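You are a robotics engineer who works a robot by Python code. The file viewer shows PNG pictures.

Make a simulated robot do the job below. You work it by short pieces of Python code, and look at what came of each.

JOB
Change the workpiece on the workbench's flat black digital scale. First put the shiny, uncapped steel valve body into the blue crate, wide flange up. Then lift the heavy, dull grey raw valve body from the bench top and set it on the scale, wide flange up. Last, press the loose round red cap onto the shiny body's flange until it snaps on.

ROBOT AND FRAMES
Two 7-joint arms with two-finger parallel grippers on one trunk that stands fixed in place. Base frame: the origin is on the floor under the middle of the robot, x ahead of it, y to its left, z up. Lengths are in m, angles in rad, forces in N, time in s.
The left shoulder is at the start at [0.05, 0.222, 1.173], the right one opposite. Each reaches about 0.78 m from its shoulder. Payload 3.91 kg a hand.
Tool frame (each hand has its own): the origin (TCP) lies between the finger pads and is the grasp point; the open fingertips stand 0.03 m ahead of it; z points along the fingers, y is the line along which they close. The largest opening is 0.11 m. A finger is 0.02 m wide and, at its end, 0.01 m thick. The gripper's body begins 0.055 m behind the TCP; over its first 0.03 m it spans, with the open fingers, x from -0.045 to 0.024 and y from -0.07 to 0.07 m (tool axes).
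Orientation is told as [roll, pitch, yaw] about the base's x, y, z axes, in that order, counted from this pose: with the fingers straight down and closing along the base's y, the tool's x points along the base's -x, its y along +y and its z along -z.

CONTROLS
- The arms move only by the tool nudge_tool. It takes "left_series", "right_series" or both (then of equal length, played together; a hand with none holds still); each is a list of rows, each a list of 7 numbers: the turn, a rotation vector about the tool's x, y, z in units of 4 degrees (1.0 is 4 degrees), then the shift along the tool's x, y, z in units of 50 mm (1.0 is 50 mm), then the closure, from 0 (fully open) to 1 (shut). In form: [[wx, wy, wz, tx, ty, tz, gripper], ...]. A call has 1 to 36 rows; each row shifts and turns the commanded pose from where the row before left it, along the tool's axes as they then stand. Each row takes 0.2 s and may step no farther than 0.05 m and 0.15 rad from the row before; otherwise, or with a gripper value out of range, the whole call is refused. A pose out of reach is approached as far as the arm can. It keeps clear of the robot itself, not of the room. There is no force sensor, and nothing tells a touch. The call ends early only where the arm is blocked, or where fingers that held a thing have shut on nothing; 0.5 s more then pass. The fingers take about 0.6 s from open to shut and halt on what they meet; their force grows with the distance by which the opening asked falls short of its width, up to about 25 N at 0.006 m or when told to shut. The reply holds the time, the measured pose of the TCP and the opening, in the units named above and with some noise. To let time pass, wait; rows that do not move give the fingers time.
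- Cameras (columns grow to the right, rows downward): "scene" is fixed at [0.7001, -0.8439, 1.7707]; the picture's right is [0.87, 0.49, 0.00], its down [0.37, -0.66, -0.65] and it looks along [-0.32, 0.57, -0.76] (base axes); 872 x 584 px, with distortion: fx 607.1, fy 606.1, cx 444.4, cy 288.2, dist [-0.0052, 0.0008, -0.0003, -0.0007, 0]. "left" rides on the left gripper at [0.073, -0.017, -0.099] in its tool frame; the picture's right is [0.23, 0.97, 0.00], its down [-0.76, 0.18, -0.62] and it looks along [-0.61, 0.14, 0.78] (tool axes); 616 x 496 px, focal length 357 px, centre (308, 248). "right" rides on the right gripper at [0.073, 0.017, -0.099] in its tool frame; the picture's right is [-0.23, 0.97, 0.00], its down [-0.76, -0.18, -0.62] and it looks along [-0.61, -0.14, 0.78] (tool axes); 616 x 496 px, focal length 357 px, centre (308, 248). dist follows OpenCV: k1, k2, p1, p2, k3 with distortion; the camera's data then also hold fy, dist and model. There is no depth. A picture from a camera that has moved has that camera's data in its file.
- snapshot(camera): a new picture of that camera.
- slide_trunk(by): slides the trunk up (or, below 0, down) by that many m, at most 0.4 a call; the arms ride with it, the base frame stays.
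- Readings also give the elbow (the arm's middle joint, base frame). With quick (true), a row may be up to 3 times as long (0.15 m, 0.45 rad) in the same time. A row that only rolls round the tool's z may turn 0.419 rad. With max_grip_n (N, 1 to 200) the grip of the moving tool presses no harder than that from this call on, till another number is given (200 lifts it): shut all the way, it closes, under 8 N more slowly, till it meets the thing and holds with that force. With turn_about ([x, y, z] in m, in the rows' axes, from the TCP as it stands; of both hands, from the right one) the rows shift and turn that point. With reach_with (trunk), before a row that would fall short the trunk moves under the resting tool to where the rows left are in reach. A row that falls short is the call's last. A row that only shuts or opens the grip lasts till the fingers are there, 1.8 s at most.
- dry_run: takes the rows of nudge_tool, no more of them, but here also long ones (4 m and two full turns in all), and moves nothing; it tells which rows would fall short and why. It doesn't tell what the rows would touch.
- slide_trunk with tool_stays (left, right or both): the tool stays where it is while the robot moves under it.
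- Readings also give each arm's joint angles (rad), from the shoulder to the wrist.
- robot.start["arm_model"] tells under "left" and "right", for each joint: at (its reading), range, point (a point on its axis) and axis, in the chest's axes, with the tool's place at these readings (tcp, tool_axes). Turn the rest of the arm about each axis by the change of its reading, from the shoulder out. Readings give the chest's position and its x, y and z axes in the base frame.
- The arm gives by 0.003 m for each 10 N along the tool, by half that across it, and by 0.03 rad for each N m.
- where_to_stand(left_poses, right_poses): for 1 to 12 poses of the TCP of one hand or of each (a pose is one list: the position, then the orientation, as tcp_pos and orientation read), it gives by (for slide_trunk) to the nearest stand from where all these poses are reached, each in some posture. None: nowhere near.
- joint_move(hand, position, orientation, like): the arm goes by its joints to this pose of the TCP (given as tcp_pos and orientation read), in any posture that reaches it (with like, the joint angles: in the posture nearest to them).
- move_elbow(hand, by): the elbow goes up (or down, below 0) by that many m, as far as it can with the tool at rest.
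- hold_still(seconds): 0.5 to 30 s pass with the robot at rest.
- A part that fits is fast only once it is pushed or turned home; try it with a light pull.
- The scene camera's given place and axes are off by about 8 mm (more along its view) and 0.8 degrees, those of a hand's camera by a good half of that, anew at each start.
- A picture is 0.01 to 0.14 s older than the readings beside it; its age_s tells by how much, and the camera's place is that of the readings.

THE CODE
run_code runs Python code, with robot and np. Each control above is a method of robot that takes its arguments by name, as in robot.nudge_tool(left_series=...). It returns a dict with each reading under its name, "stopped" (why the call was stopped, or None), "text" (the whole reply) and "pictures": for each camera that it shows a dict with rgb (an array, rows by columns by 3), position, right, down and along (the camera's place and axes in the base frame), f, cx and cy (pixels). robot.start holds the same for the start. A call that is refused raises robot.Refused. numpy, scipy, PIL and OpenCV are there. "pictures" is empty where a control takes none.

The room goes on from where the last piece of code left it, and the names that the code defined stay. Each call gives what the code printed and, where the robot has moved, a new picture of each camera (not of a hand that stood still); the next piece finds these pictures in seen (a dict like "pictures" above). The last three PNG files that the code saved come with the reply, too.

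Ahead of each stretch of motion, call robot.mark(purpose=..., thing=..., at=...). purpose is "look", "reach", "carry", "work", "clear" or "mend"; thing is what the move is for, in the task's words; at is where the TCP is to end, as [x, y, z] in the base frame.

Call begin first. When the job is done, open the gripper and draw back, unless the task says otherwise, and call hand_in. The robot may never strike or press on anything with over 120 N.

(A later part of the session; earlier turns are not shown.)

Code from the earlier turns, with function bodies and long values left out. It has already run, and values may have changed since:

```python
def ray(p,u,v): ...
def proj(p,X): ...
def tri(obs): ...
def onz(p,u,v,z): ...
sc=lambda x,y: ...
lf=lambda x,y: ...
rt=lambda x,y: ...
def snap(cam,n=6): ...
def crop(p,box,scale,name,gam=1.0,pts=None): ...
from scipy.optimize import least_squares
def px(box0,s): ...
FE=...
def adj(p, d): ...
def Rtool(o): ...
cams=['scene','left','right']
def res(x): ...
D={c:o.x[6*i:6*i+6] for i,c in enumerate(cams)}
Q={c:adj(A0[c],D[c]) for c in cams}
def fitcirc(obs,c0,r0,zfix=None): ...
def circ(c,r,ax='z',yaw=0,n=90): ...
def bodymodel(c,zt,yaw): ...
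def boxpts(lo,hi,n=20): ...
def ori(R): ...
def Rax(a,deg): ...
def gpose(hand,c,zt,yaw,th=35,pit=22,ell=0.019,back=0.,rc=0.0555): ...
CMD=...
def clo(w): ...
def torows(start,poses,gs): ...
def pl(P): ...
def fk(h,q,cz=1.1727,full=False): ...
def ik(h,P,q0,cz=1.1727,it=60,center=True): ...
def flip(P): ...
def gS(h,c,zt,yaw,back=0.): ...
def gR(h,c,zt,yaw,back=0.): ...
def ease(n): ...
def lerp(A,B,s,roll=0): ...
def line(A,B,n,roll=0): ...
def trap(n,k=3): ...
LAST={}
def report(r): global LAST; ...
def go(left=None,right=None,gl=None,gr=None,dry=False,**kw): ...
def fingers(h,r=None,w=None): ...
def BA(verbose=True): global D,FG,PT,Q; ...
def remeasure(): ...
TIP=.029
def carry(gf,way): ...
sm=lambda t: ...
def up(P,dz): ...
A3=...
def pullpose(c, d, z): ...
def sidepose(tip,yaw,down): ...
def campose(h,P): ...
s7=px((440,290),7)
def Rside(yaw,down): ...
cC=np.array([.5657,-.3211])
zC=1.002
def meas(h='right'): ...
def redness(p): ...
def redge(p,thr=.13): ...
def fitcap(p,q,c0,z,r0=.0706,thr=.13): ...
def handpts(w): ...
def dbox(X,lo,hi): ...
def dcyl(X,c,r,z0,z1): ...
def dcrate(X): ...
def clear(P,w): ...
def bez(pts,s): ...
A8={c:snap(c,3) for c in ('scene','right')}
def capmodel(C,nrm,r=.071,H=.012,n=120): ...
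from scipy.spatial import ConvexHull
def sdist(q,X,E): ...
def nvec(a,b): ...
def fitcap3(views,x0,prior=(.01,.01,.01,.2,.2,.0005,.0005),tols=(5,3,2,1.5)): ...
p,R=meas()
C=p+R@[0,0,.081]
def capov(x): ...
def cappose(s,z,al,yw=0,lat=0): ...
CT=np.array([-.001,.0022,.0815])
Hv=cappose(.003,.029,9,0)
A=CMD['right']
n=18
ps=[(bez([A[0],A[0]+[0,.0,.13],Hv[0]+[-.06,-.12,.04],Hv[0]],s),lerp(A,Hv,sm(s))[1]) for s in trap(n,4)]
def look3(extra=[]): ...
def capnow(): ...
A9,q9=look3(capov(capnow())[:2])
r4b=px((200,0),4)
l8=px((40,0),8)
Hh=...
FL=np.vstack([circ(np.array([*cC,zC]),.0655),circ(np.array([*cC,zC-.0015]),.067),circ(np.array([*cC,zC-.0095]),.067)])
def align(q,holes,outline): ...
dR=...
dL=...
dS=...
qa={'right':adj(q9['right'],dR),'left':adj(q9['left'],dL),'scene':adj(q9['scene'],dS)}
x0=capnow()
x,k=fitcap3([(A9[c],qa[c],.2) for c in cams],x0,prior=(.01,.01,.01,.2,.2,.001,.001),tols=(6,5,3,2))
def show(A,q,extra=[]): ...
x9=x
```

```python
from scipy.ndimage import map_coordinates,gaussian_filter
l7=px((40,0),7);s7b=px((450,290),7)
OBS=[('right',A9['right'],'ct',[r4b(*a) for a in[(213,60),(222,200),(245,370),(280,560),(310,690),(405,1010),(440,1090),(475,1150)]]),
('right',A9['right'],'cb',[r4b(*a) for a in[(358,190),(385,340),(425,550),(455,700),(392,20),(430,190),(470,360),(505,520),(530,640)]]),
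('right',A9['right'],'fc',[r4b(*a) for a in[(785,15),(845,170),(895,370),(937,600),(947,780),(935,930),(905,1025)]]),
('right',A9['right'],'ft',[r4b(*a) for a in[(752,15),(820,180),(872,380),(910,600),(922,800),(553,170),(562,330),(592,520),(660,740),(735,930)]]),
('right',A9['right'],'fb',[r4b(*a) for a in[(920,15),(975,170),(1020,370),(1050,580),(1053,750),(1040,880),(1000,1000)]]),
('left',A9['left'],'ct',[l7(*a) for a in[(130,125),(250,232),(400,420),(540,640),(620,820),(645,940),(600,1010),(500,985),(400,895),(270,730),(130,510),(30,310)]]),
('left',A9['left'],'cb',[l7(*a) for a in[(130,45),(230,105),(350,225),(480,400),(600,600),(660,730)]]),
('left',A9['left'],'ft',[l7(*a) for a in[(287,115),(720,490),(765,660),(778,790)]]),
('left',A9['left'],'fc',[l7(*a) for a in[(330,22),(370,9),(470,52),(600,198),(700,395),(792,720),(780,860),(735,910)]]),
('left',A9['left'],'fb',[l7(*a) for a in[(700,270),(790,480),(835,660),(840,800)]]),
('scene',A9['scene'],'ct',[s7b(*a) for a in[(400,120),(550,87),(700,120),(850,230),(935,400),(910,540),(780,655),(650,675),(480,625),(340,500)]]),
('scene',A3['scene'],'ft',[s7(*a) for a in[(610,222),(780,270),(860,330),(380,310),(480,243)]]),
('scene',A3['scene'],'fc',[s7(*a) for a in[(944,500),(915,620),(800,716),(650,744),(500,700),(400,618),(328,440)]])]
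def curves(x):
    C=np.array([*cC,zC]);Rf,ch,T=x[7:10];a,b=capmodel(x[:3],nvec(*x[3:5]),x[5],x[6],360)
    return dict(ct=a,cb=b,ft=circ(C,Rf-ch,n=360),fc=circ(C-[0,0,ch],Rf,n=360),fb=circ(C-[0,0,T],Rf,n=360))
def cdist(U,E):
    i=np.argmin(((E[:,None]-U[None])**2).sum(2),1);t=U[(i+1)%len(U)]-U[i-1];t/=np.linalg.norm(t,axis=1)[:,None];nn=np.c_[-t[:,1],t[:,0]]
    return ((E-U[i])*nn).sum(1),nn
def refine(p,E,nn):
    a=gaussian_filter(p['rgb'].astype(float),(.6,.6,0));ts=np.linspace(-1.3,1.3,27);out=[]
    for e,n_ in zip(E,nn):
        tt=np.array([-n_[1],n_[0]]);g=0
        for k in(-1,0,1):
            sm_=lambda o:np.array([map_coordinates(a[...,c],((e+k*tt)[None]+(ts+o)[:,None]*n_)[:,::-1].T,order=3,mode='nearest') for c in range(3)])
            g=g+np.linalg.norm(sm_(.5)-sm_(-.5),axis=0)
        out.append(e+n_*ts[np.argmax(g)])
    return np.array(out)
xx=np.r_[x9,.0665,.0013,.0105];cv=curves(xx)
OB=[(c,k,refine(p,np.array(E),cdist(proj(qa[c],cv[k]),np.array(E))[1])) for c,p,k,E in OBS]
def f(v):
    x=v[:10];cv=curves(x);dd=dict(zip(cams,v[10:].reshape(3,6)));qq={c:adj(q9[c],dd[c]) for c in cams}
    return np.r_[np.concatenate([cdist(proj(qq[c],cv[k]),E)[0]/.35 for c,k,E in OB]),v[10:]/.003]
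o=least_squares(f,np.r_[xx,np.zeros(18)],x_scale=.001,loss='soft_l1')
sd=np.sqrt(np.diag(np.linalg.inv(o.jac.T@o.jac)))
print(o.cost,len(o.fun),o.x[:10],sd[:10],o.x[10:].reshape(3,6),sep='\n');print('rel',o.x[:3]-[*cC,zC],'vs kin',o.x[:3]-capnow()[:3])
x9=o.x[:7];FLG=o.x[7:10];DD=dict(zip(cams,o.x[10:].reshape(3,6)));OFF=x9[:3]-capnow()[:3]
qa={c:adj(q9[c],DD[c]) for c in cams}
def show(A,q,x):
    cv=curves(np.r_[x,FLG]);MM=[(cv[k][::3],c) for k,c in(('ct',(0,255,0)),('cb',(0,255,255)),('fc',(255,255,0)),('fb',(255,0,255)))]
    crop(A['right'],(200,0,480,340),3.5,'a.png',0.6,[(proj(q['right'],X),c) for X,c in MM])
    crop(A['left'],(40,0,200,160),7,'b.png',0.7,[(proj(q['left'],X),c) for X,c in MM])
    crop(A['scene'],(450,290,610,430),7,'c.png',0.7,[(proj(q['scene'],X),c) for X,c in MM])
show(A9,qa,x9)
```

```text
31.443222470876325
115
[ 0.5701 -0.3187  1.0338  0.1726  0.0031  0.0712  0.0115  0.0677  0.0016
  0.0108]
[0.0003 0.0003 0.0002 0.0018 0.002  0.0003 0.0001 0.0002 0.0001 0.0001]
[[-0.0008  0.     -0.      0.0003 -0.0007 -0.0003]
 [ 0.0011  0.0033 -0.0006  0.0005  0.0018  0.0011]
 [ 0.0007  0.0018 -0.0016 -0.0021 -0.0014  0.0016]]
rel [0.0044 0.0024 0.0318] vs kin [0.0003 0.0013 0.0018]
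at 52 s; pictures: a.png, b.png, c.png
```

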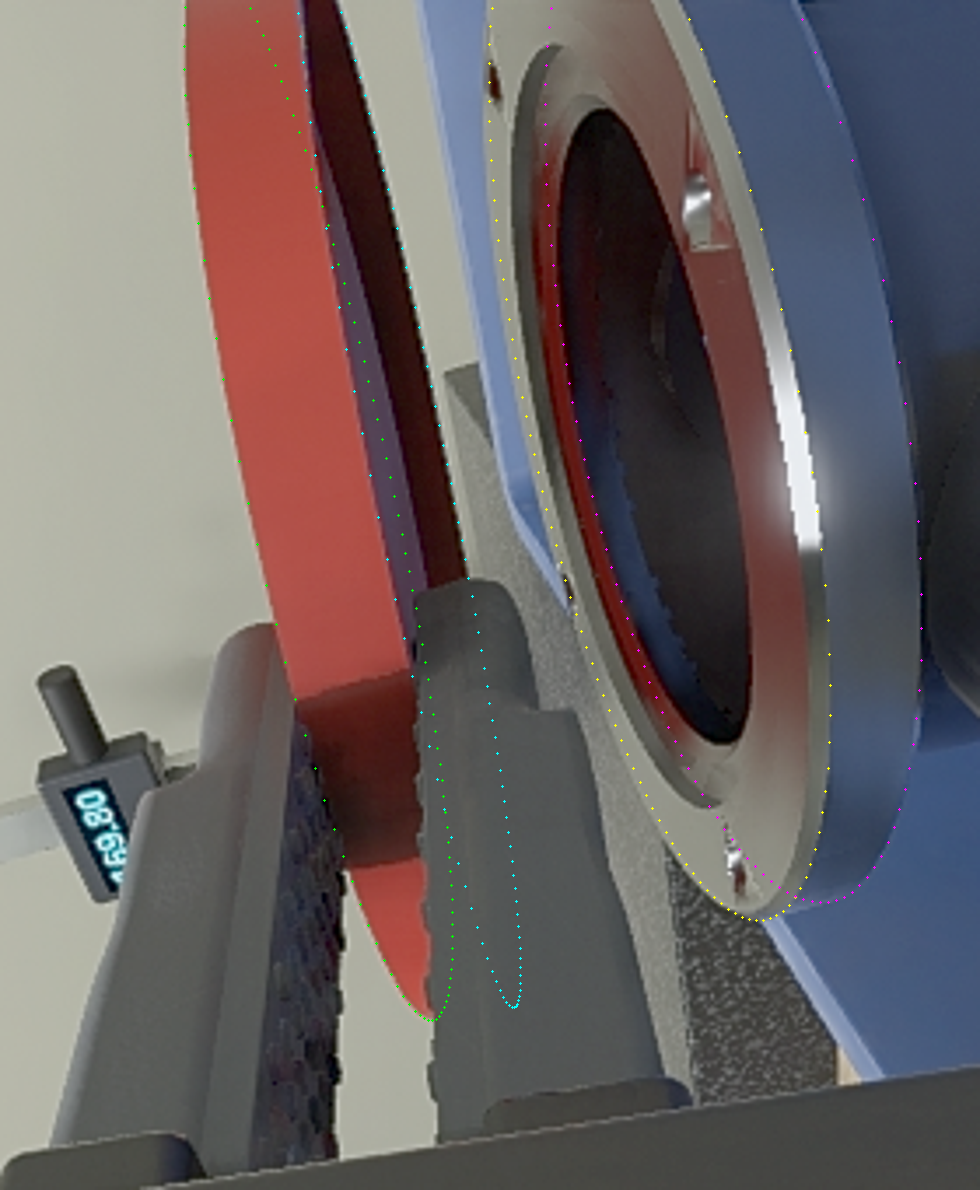

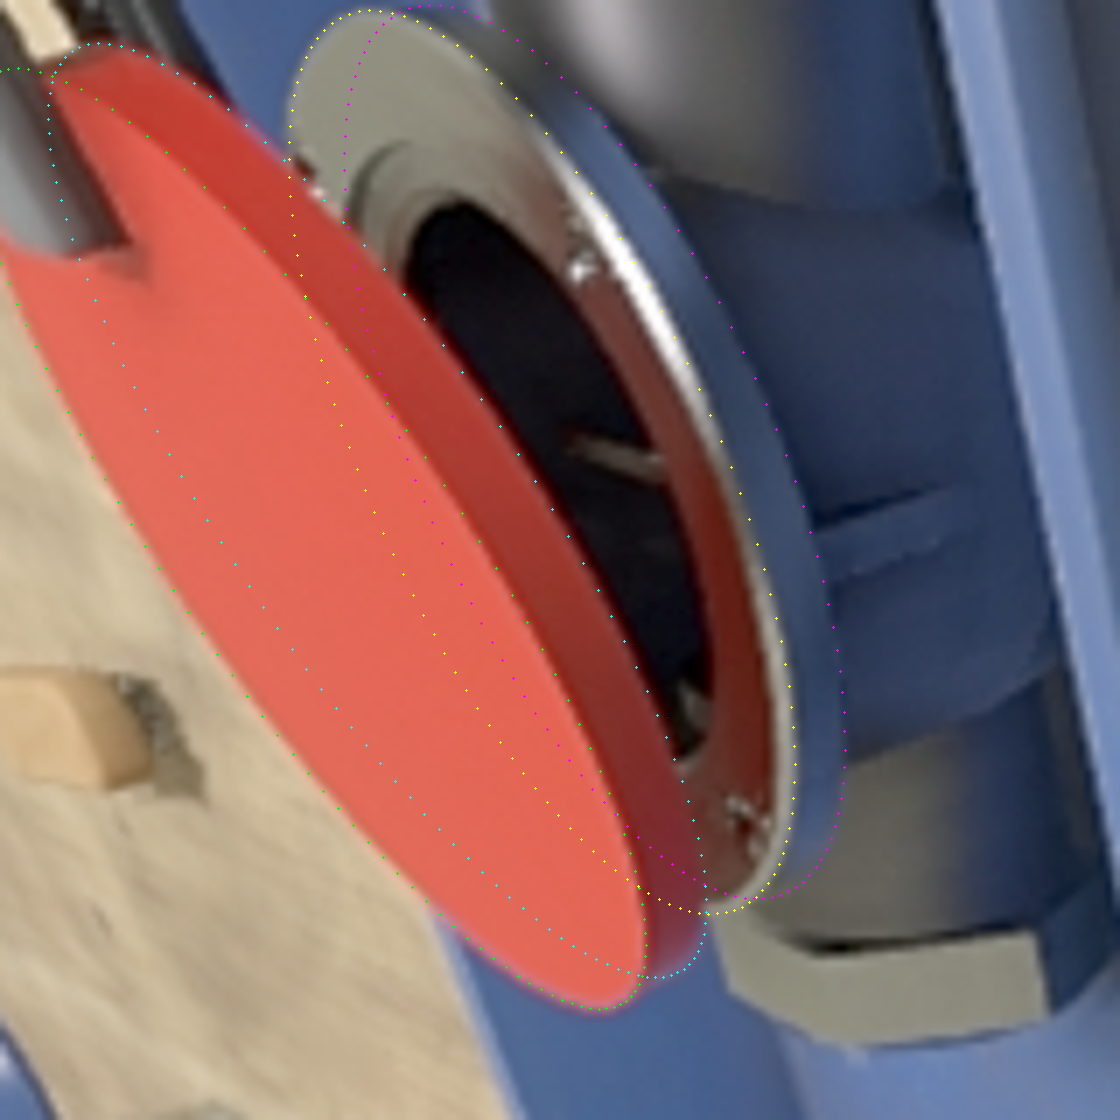

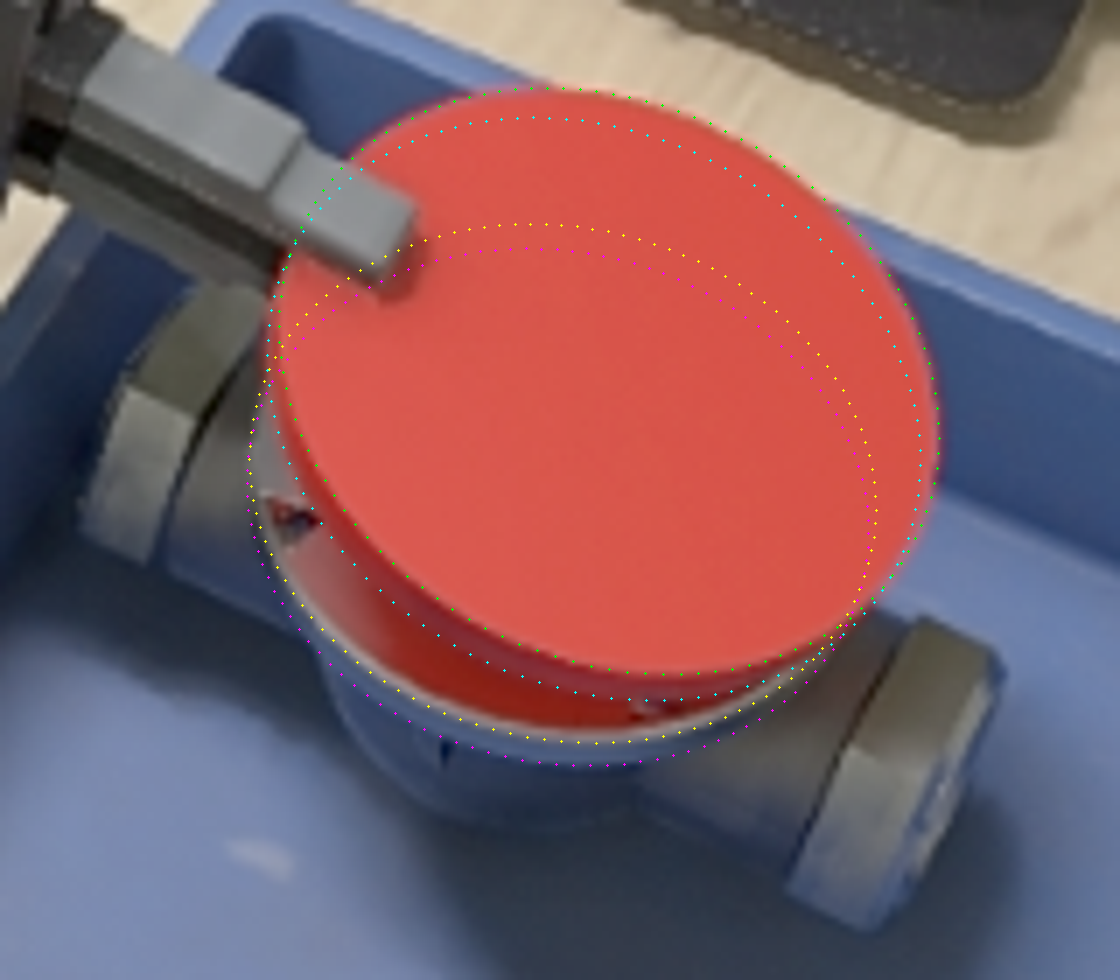

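```python
A=CMD['right']
ps=[(A[0]+np.array([-.001,-.0024,0])*min(1,s*2.5)+np.array([0,0,-.0193])*s,A[1]) for s in ease(5)]
r=go(None,ps)
def capfit(x0=None,inhand=False,flange=True):
    A={c:snap(c,3) for c in cams};q={c:adj(adj(A[c],D[c]),DD[c]) for c in cams}
    q['left']=qa['left']
    if x0 is None:
        x0=capnow();x0[:3]+=OFF;x0[4]+=.0105;x0[5:]=x9[5:]
    x,k=fitcap3([(A[c],q[c],.2) for c in('scene','left')],np.r_[x0[:5],x9[5:]],prior=(.01,.01,.01,.2,.2,.0004,.0004),tols=(6,4,3,2))
    print('fit rel',x[:3]-[*cC,zC],'tilt deg',np.degrees(x[3:5]),x[5:],k,'kin rel',x0[:3]-[*cC,zC])
    return A,q,x,x0
xb,k=fitcap3([(A9[c],qa[c],.2) for c in('scene','left')],x9,prior=(.01,.01,.01,.2,.2,.0004,.0004),tols=(6,4,3,2));print('bias of auto fit',xb-x9)
A10,q10,x,x0=capfit();show(A10,q10,x0)
```

```text
stopped: None t 53.0 chest [0.0, -0.0004, 1.1733]
left [0.5312 0.0844 1.1344] err mm [-0.   0.5  0.5] rot deg [ 0.05  0.26 -0.06] w 0.046 q [1.614, 0.576, -1.267, 1.295, 2.018, -1.415, 0.518]
right [ 0.4871 -0.3242  1.0268] err mm [-0.4  0.3  0.2] rot deg [ 0.   -0.25  0.13] w 0.0106 q [1.737, 1.407, -2.22, 2.227, -0.428, -0.866, 0.391]
bias of auto fit [-0.0002  0.0002 -0.001   0.0043  0.0106  0.0002  0.0002]
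fit rel [0.0022 0.001  0.0108] tilt deg [8.3416 1.3233] [0.0713 0.0117] [(250, 282), (268, 408)] kin rel [ 0.0019 -0.0007  0.012 ]
at 53 s; pictures: scene, right, a.png, b.png, c.png
```

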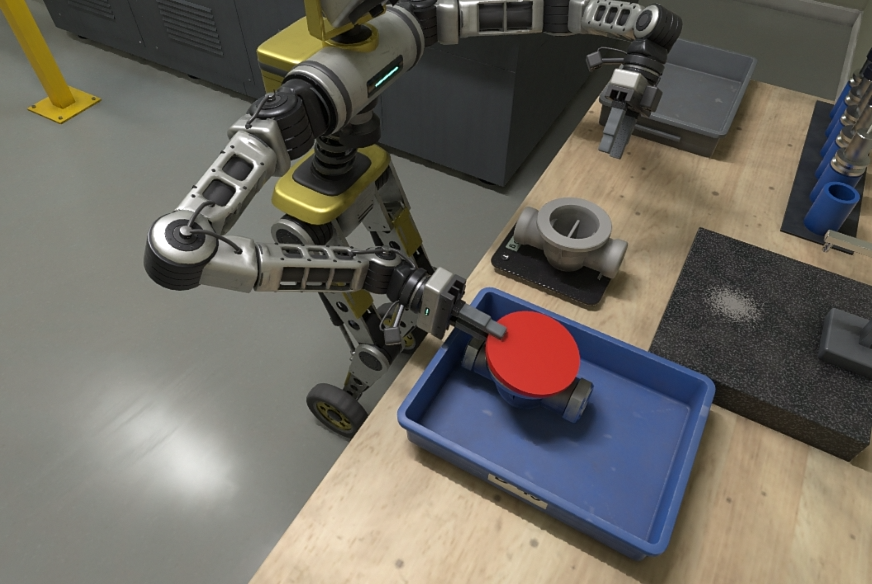

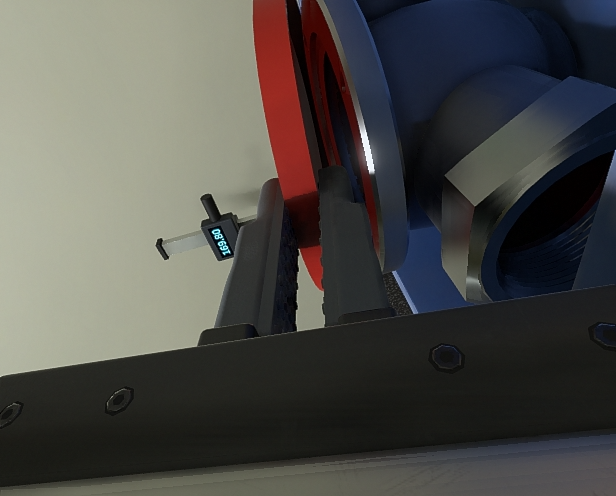

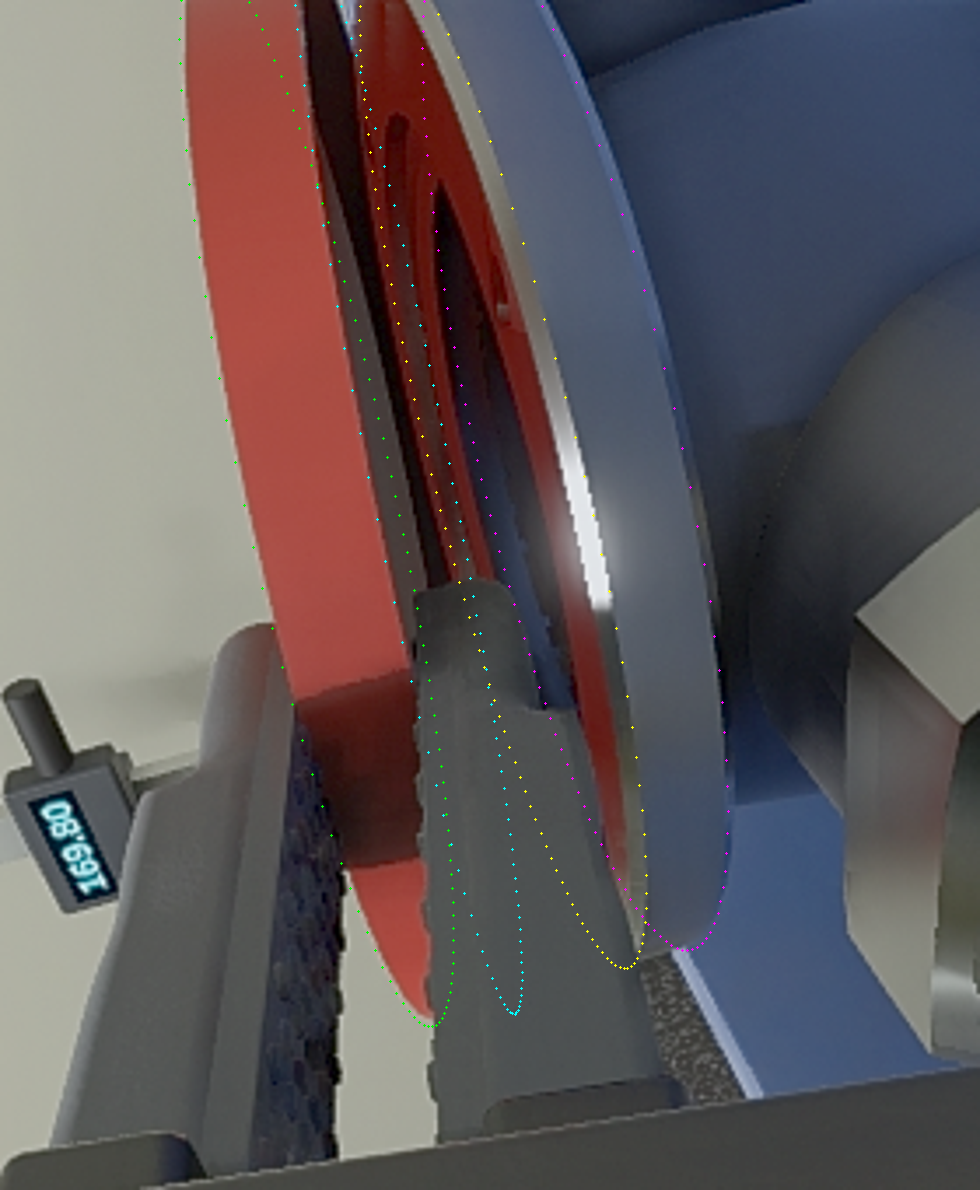

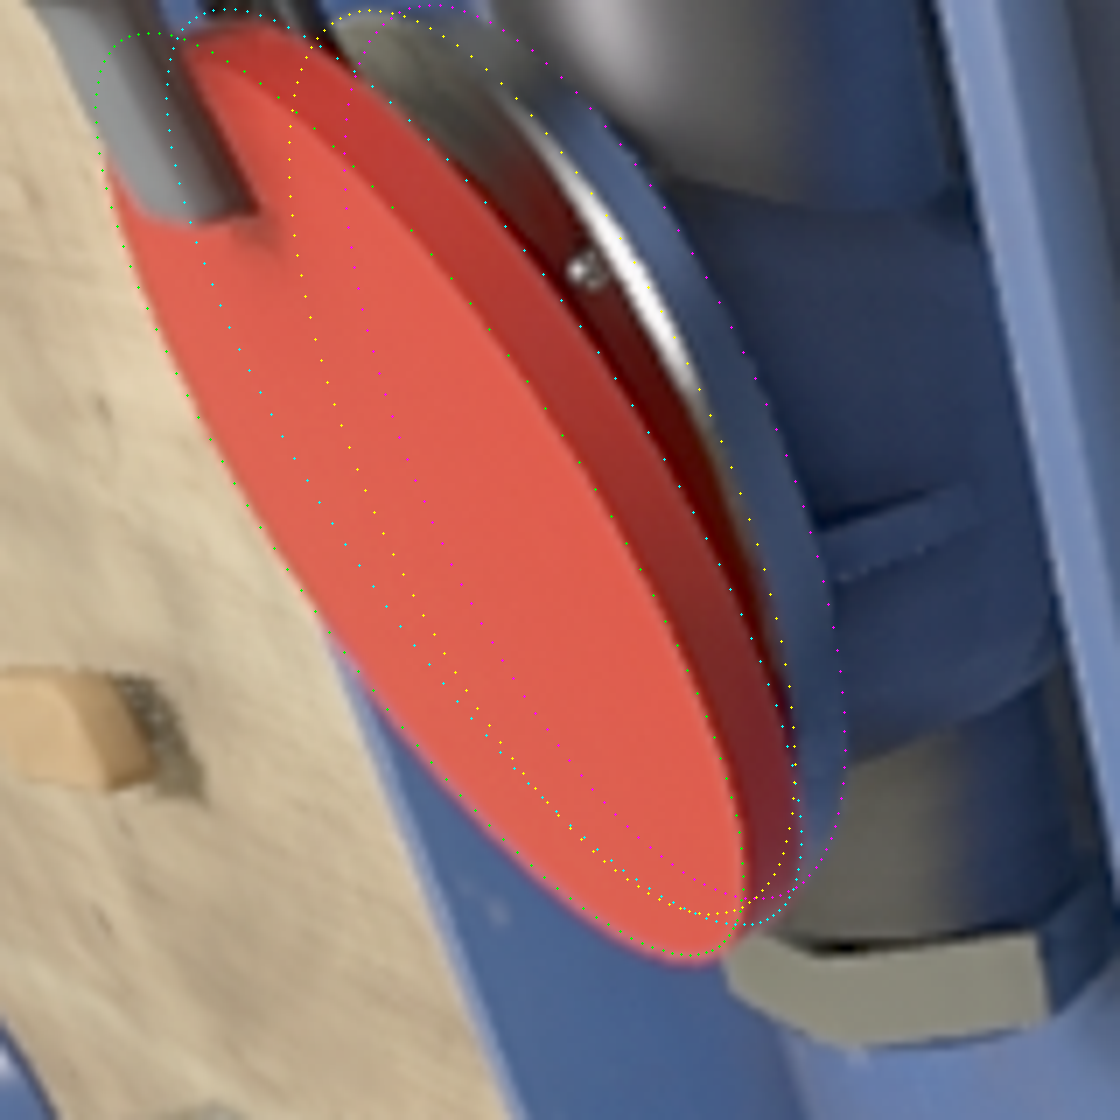

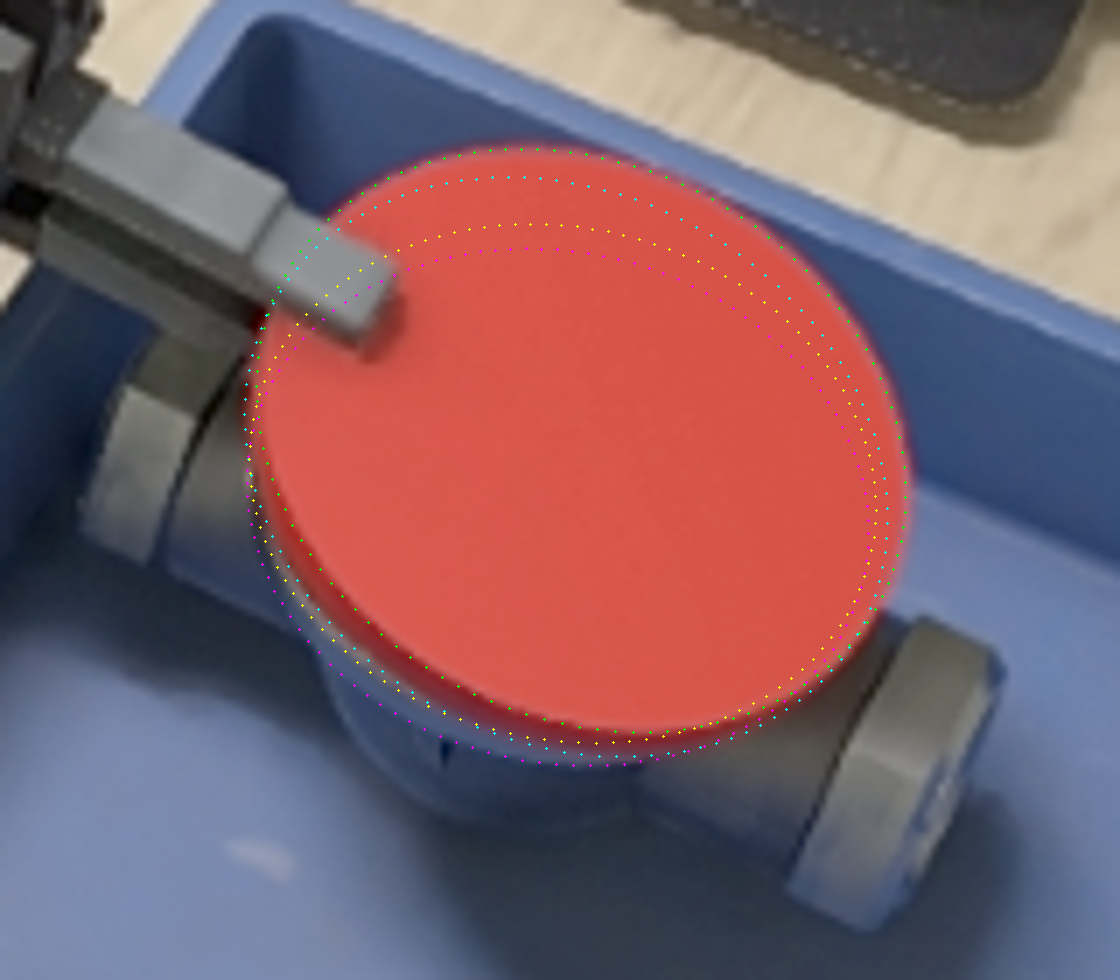

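```python
A=CMD['right'];sh=lambda d:(A[0]+np.array(d),A[1])
ps=[sh([-.0015,0,0]),sh([-.0015,0,0])]+[sh([-.0015-.03*s,0,0]) for s in ease(9)]
robot.mark(purpose='clear',thing='red cap',at=[float(x) for x in ps[-1][0]])
r=go(None,ps,None,[1.]+[clo(.0185)]*10)
A11,q11,x,x0=capfit(np.r_[cC,zC+.002,0,0,x9[5:]]);show(A11,q11,x)
```

```text
stopped: None t 55.5 chest [0.0, -0.0004, 1.1733]
left [0.5313 0.0844 1.1343] err mm [0.1 0.5 0.4] rot deg [ 0.05  0.26 -0.06] w 0.046 q [1.614, 0.576, -1.267, 1.295, 2.018, -1.415, 0.518]
right [ 0.457  -0.3224  1.0273] err mm [1.  2.1 0.7] rot deg [ 0.   -0.25  0.13] w 0.0185 q [1.716, 1.508, -2.224, 2.33, -0.466, -0.878, 0.351]
fit rel [-0.0009  0.0002 -0.001 ] tilt deg [-0.5268  0.0929] [0.0715 0.0116] [(258, 258), (287, 353)] kin rel [0.    0.    0.002]
at 56 s; pictures: scene, right, a.png, b.png, c.png
```

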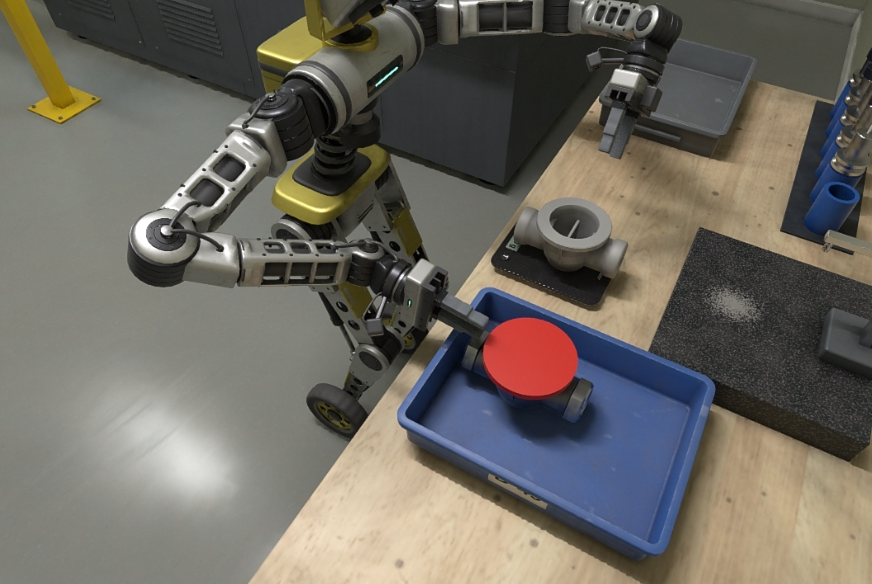

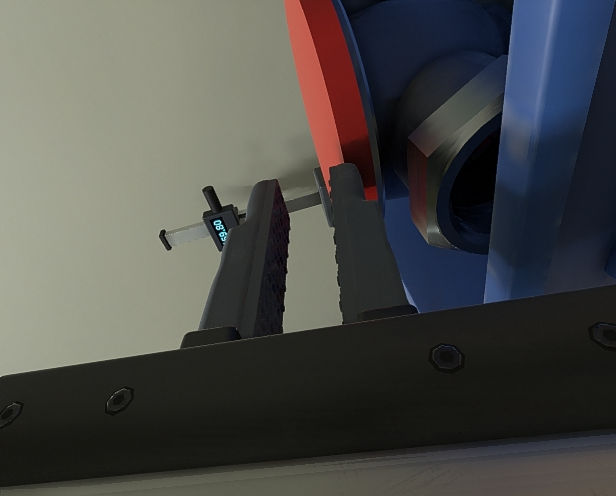

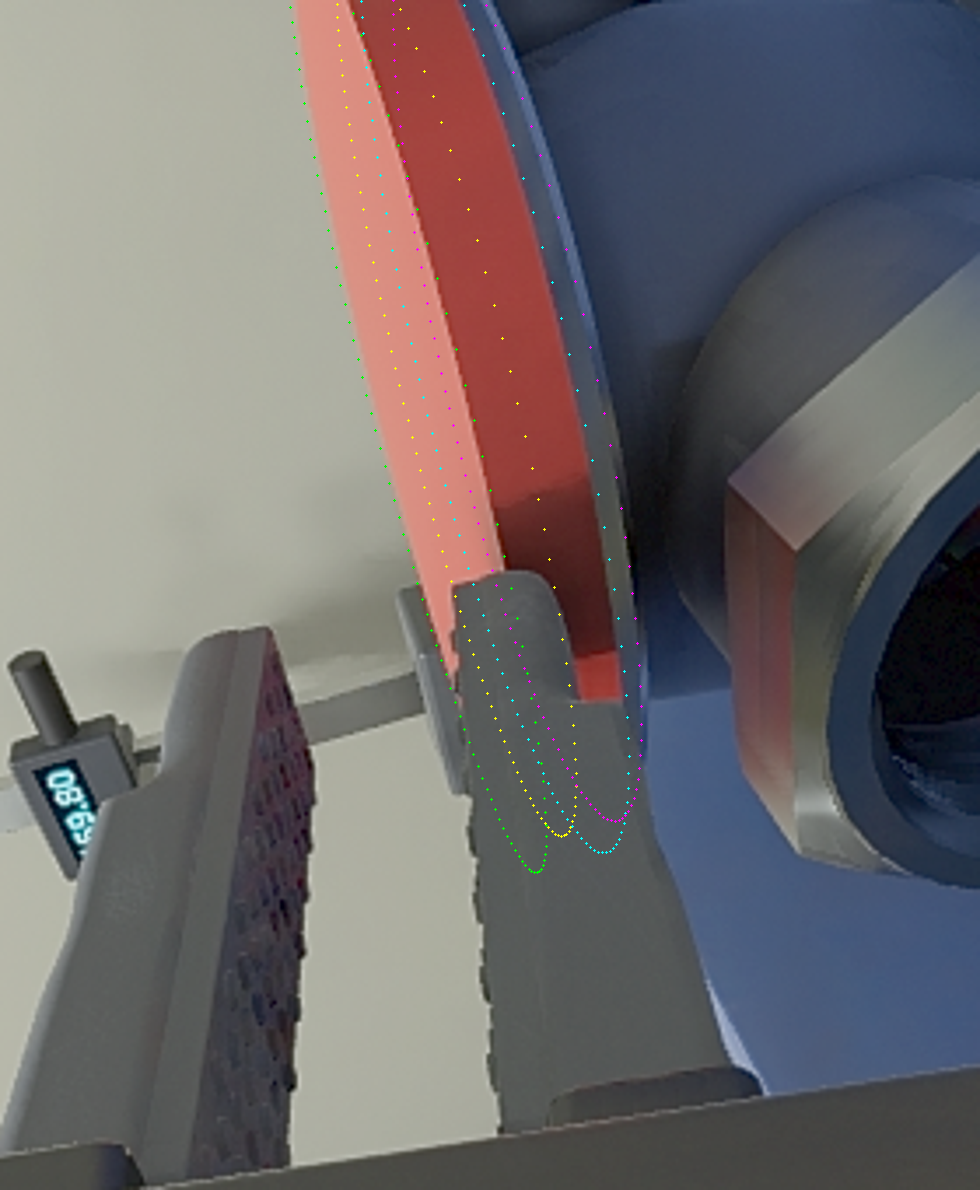

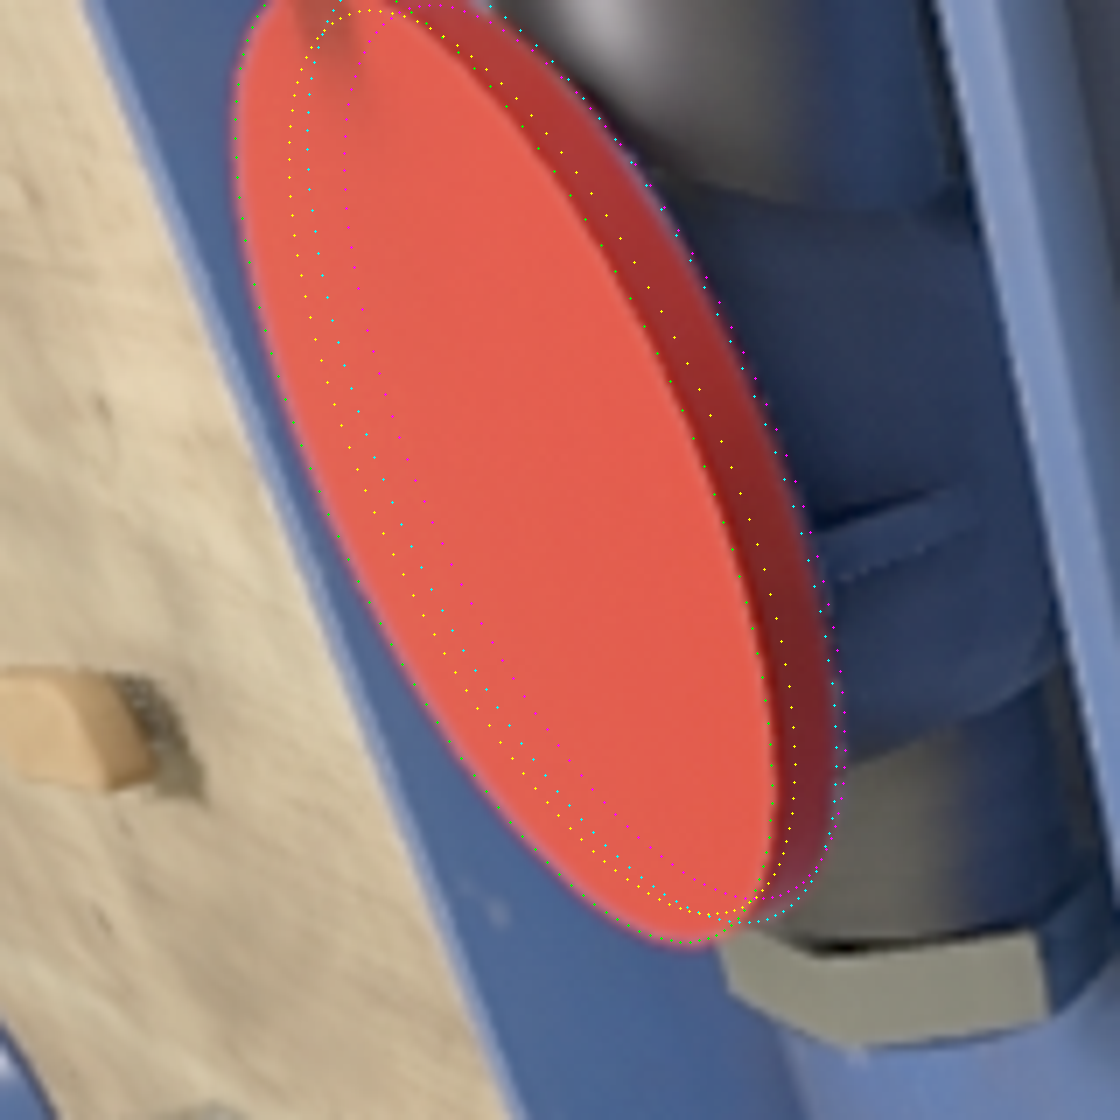

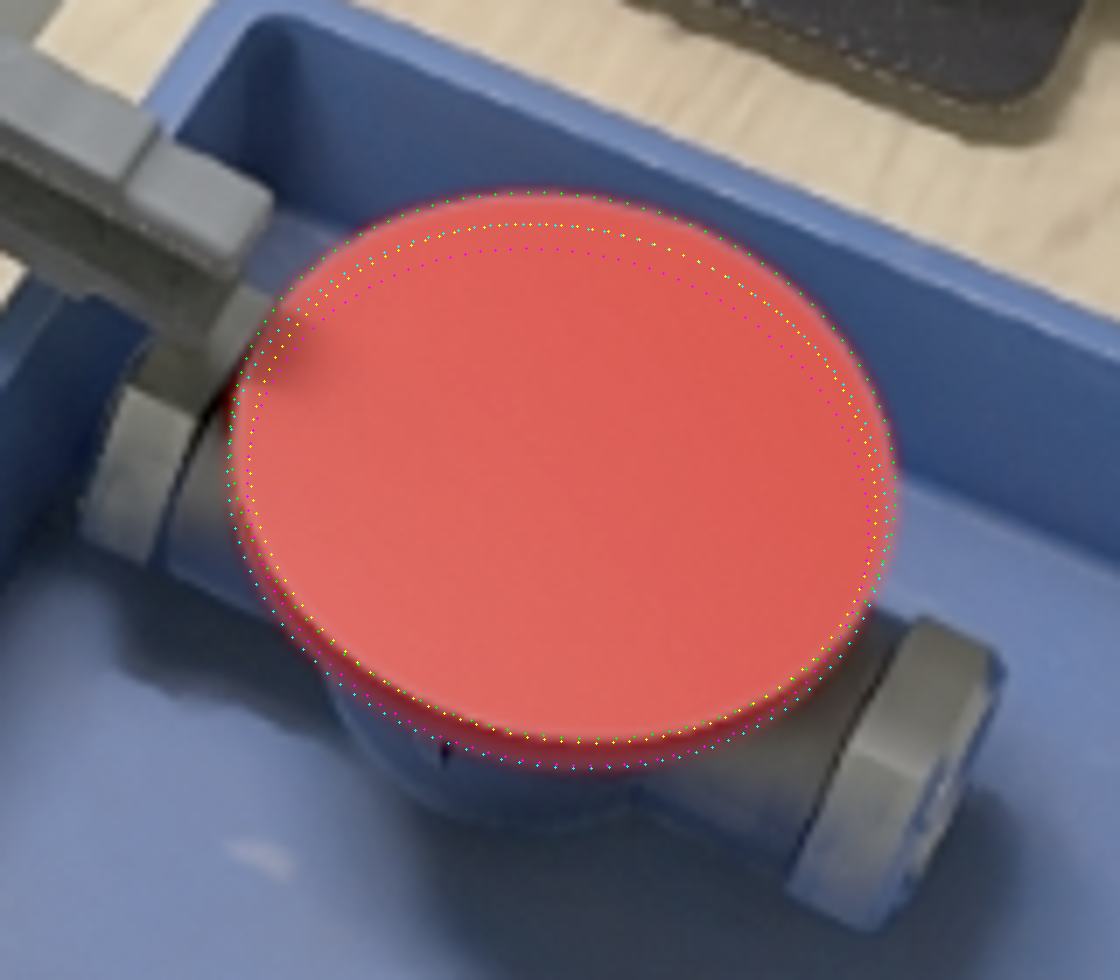

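```python
x11=x
def presspose(z,al=82,roll=0):
    R=Rside(0,al)@Rax('z',roll);return np.array([*cC,z])-R[:,2]*TIP,R
for al,roll in((82,0),(82,-40),(70,0)):
    A=CMD['right'];Bp=presspose(1.022,al,roll);n=16
    tA=A[0]+A[1][:,2]*TIP;tB=Bp[0]+Bp[1][:,2]*TIP;ps=[]
    for s in trap(n,3):
        R=lerp(A,Bp,s)[1];t=bez([tA,tA+[-.005,0,.045],tB+[-.01,0,.04],tB],s);ps.append((t-R[:,2]*TIP,R))
    print(al,roll,[round(dcyl(handpts(.0185 if i<2 else 0)@P[1].T+P[0],cC,.0715,.995,1.007),3) for i,P in enumerate(ps)])
    q=np.array(LAST['right_joint angles'])
    for i,P in enumerate(ps):
        q,e,mg=ik('right',P,q,it=12,center=False)
        if i%3==0:print(np.round(q,2),round(e,4))
    go(None,ps+[presspose(.99,al,roll)],None,1.,dry=True)
```

```text
82 0 [np.float64(0.012), np.float64(0.013), np.float64(0.021), np.float64(0.026), np.float64(0.031), np.float64(0.035), np.float64(0.037), np.float64(0.038), np.float64(0.038), np.float64(0.036), np.float64(0.033), np.float64(0.029), np.float64(0.023), np.float64(0.018), np.float64(0.014), np.float64(0.012)]
[ 1.74  1.52 -2.21  2.34 -0.39 -0.86  0.29] 0.0
[ 1.9   1.53 -2.09  2.35  0.29 -0.83 -0.18] 0.0
[ 2.04  1.37 -2.    2.16  0.95 -0.97 -0.56] 0.0
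[ 2.07  1.13 -1.99  1.84  1.39 -1.11 -0.81] 0.0
[ 2.    0.89 -1.98  1.45  1.7  -1.29 -1.05] 0.0
[ 1.94  0.77 -1.98  1.24  1.81 -1.4  -1.16] 0.0
right_series 17 max rot 0.09800695030429725 max step 0.03200000000000003
every row is in reach
82 -40 [np.float64(0.012), np.float64(0.013), np.float64(0.021), np.float64(0.026), np.float64(0.03), np.float64(0.034), np.float64(0.036), np.float64(0.037), np.float64(0.037), np.float64(0.035), np.float64(0.032), np.float64(0.028), np.float64(0.022), np.float64(0.018), np.float64(0.014), np.float64(0.012)]
[ 1.74  1.53 -2.21  2.34 -0.39 -0.84  0.28] 0.0
[ 1.89  1.58 -2.07  2.32  0.33 -0.7  -0.37] 0.0
[ 2.01  1.43 -1.97  2.13  1.09 -0.85 -1.02] 0.0
[ 2.05  1.18 -1.96  1.81  1.5  -1.05 -1.4 ] 0.0
[ 1.99  0.91 -1.97  1.43  1.74 -1.28 -1.72] 0.0
[ 1.94  0.77 -1.98  1.24  1.81 -1.39 -1.86] 0.0
right_series 17 max rot 0.10993307768549782 max step 0.032000000000000035
every row is in reach
70 0 [np.float64(0.012), np.float64(0.013), np.float64(0.021), np.float64(0.026), np.float64(0.031), np.float64(0.034), np.float64(0.037), np.float64(0.038), np.float64(0.037), np.float64(0.035), np.float64(0.032), np.float64(0.027), np.float64(0.022), np.float64(0.016), np.float64(0.012), np.float64(0.01)]
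[ 1.74  1.52 -2.21  2.34 -0.4  -0.86  0.3 ] 0.0
[ 1.88  1.54 -2.11  2.36  0.19 -0.82 -0.11] 0.0
[ 2.01  1.41 -2.02  2.21  0.79 -0.92 -0.47] 0.0
[ 2.06  1.21 -2.    1.96  1.21 -1.02 -0.7 ] 0.0
[ 2.02  1.01 -2.    1.65  1.52 -1.13 -0.91] 0.0
[ 1.98  0.92 -1.99  1.5   1.64 -1.2  -1.01] 0.0
right_series 17 max rot 0.08189621874742643 max step 0.03200000000000002
every row is in reach
at 56 s; pictures: scene
```

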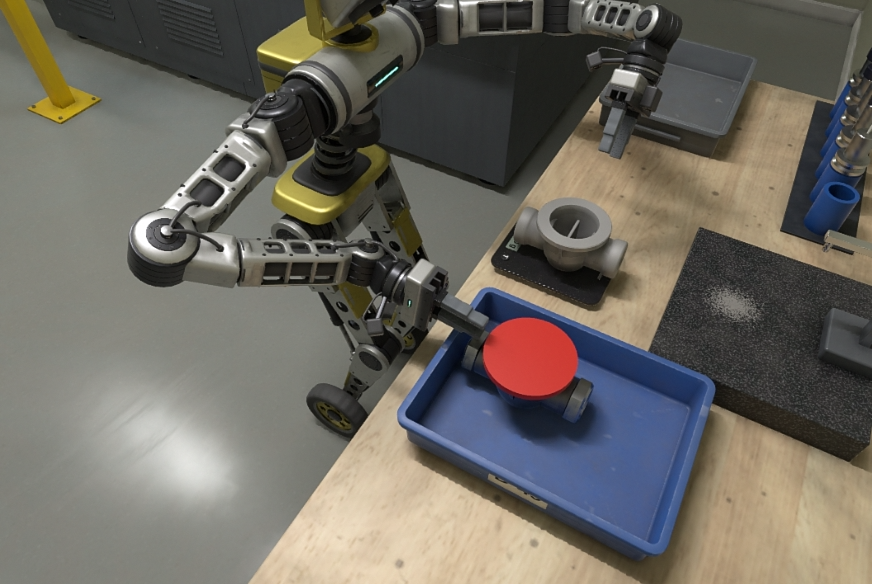

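```python
al=86
A=CMD['right'];Bp=presspose(1.02,al);n=16
tA=A[0]+A[1][:,2]*TIP;tB=Bp[0]+Bp[1][:,2]*TIP;ps=[]
for s in trap(n,3):
    R=lerp(A,Bp,s)[1];t=bez([tA,tA+[-.005,0,.045],tB+[-.005,0,.04],tB],s);ps.append((t-R[:,2]*TIP,R))
robot.mark(purpose='reach',thing='red cap',at=[float(x) for x in presspose(1.007,al)[0]])
r=go(None,ps,None,1.)
if not r['stopped']:
    A12,q12,x12,_=capfit(x11)
    E=presspose(.9955,al)
    robot.mark(purpose='work',thing='red cap',at=[float(x) for x in presspose(1.004,al)[0]])
    r=go(None,line(CMD['right'],E,7)+[E])
    p,R=meas();print('tip',p+R[:,2]*TIP)
    A13,q13,x13,_=capfit(x11);show(A13,q13,x11)
```

```text
stopped: None t 59.2 chest [0.0001, -0.0004, 1.173]
left [0.5313 0.0844 1.1344] err mm [0.1 0.5 0.5] rot deg [0.05 0.26 0.  ] w 0.046 q [1.616, 0.576, -1.267, 1.295, 2.018, -1.415, 0.518]
right [ 0.5638 -0.3189  1.0497] err mm [0.1 2.2 0.8] rot deg [ 0.17 -0.07  0.18] w 0.0 q [1.843, 0.738, -1.834, 1.143, 1.761, -1.517, -1.196]
fit rel [-0.0008 -0.     -0.0019] tilt deg [-0.0236 -0.2439] [0.0711 0.0115] [(197, 305), (268, 366)] kin rel [-0.0009  0.0002 -0.001 ]
stopped: None t 60.8 chest [-0.0003, -0.0001, 1.174]
left [0.5279 0.0845 1.1351] err mm [-3.3  0.6  1.2] rot deg [-0.04  0.1   0.05] w 0.046 q [1.613, 0.578, -1.267, 1.295, 2.018, -1.414, 0.518]
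right [ 0.5639 -0.3206  1.034 ] err mm [0.2 0.5 9.6] rot deg [-0.06 -0.07  0.18] w 0.0 q [1.824, 0.738, -1.862, 1.147, 1.763, -1.477, -1.194]
tip [ 0.566  -0.3206  1.0051]
fit rel [ 0.0001  0.0006 -0.0038] tilt deg [-0.0908 -0.28  ] [0.0711 0.0115] [(177, 306), (271, 394)] kin rel [-0.0009  0.0002 -0.001 ]
at 61 s; pictures: scene, right, a.png, b.png, c.png
```

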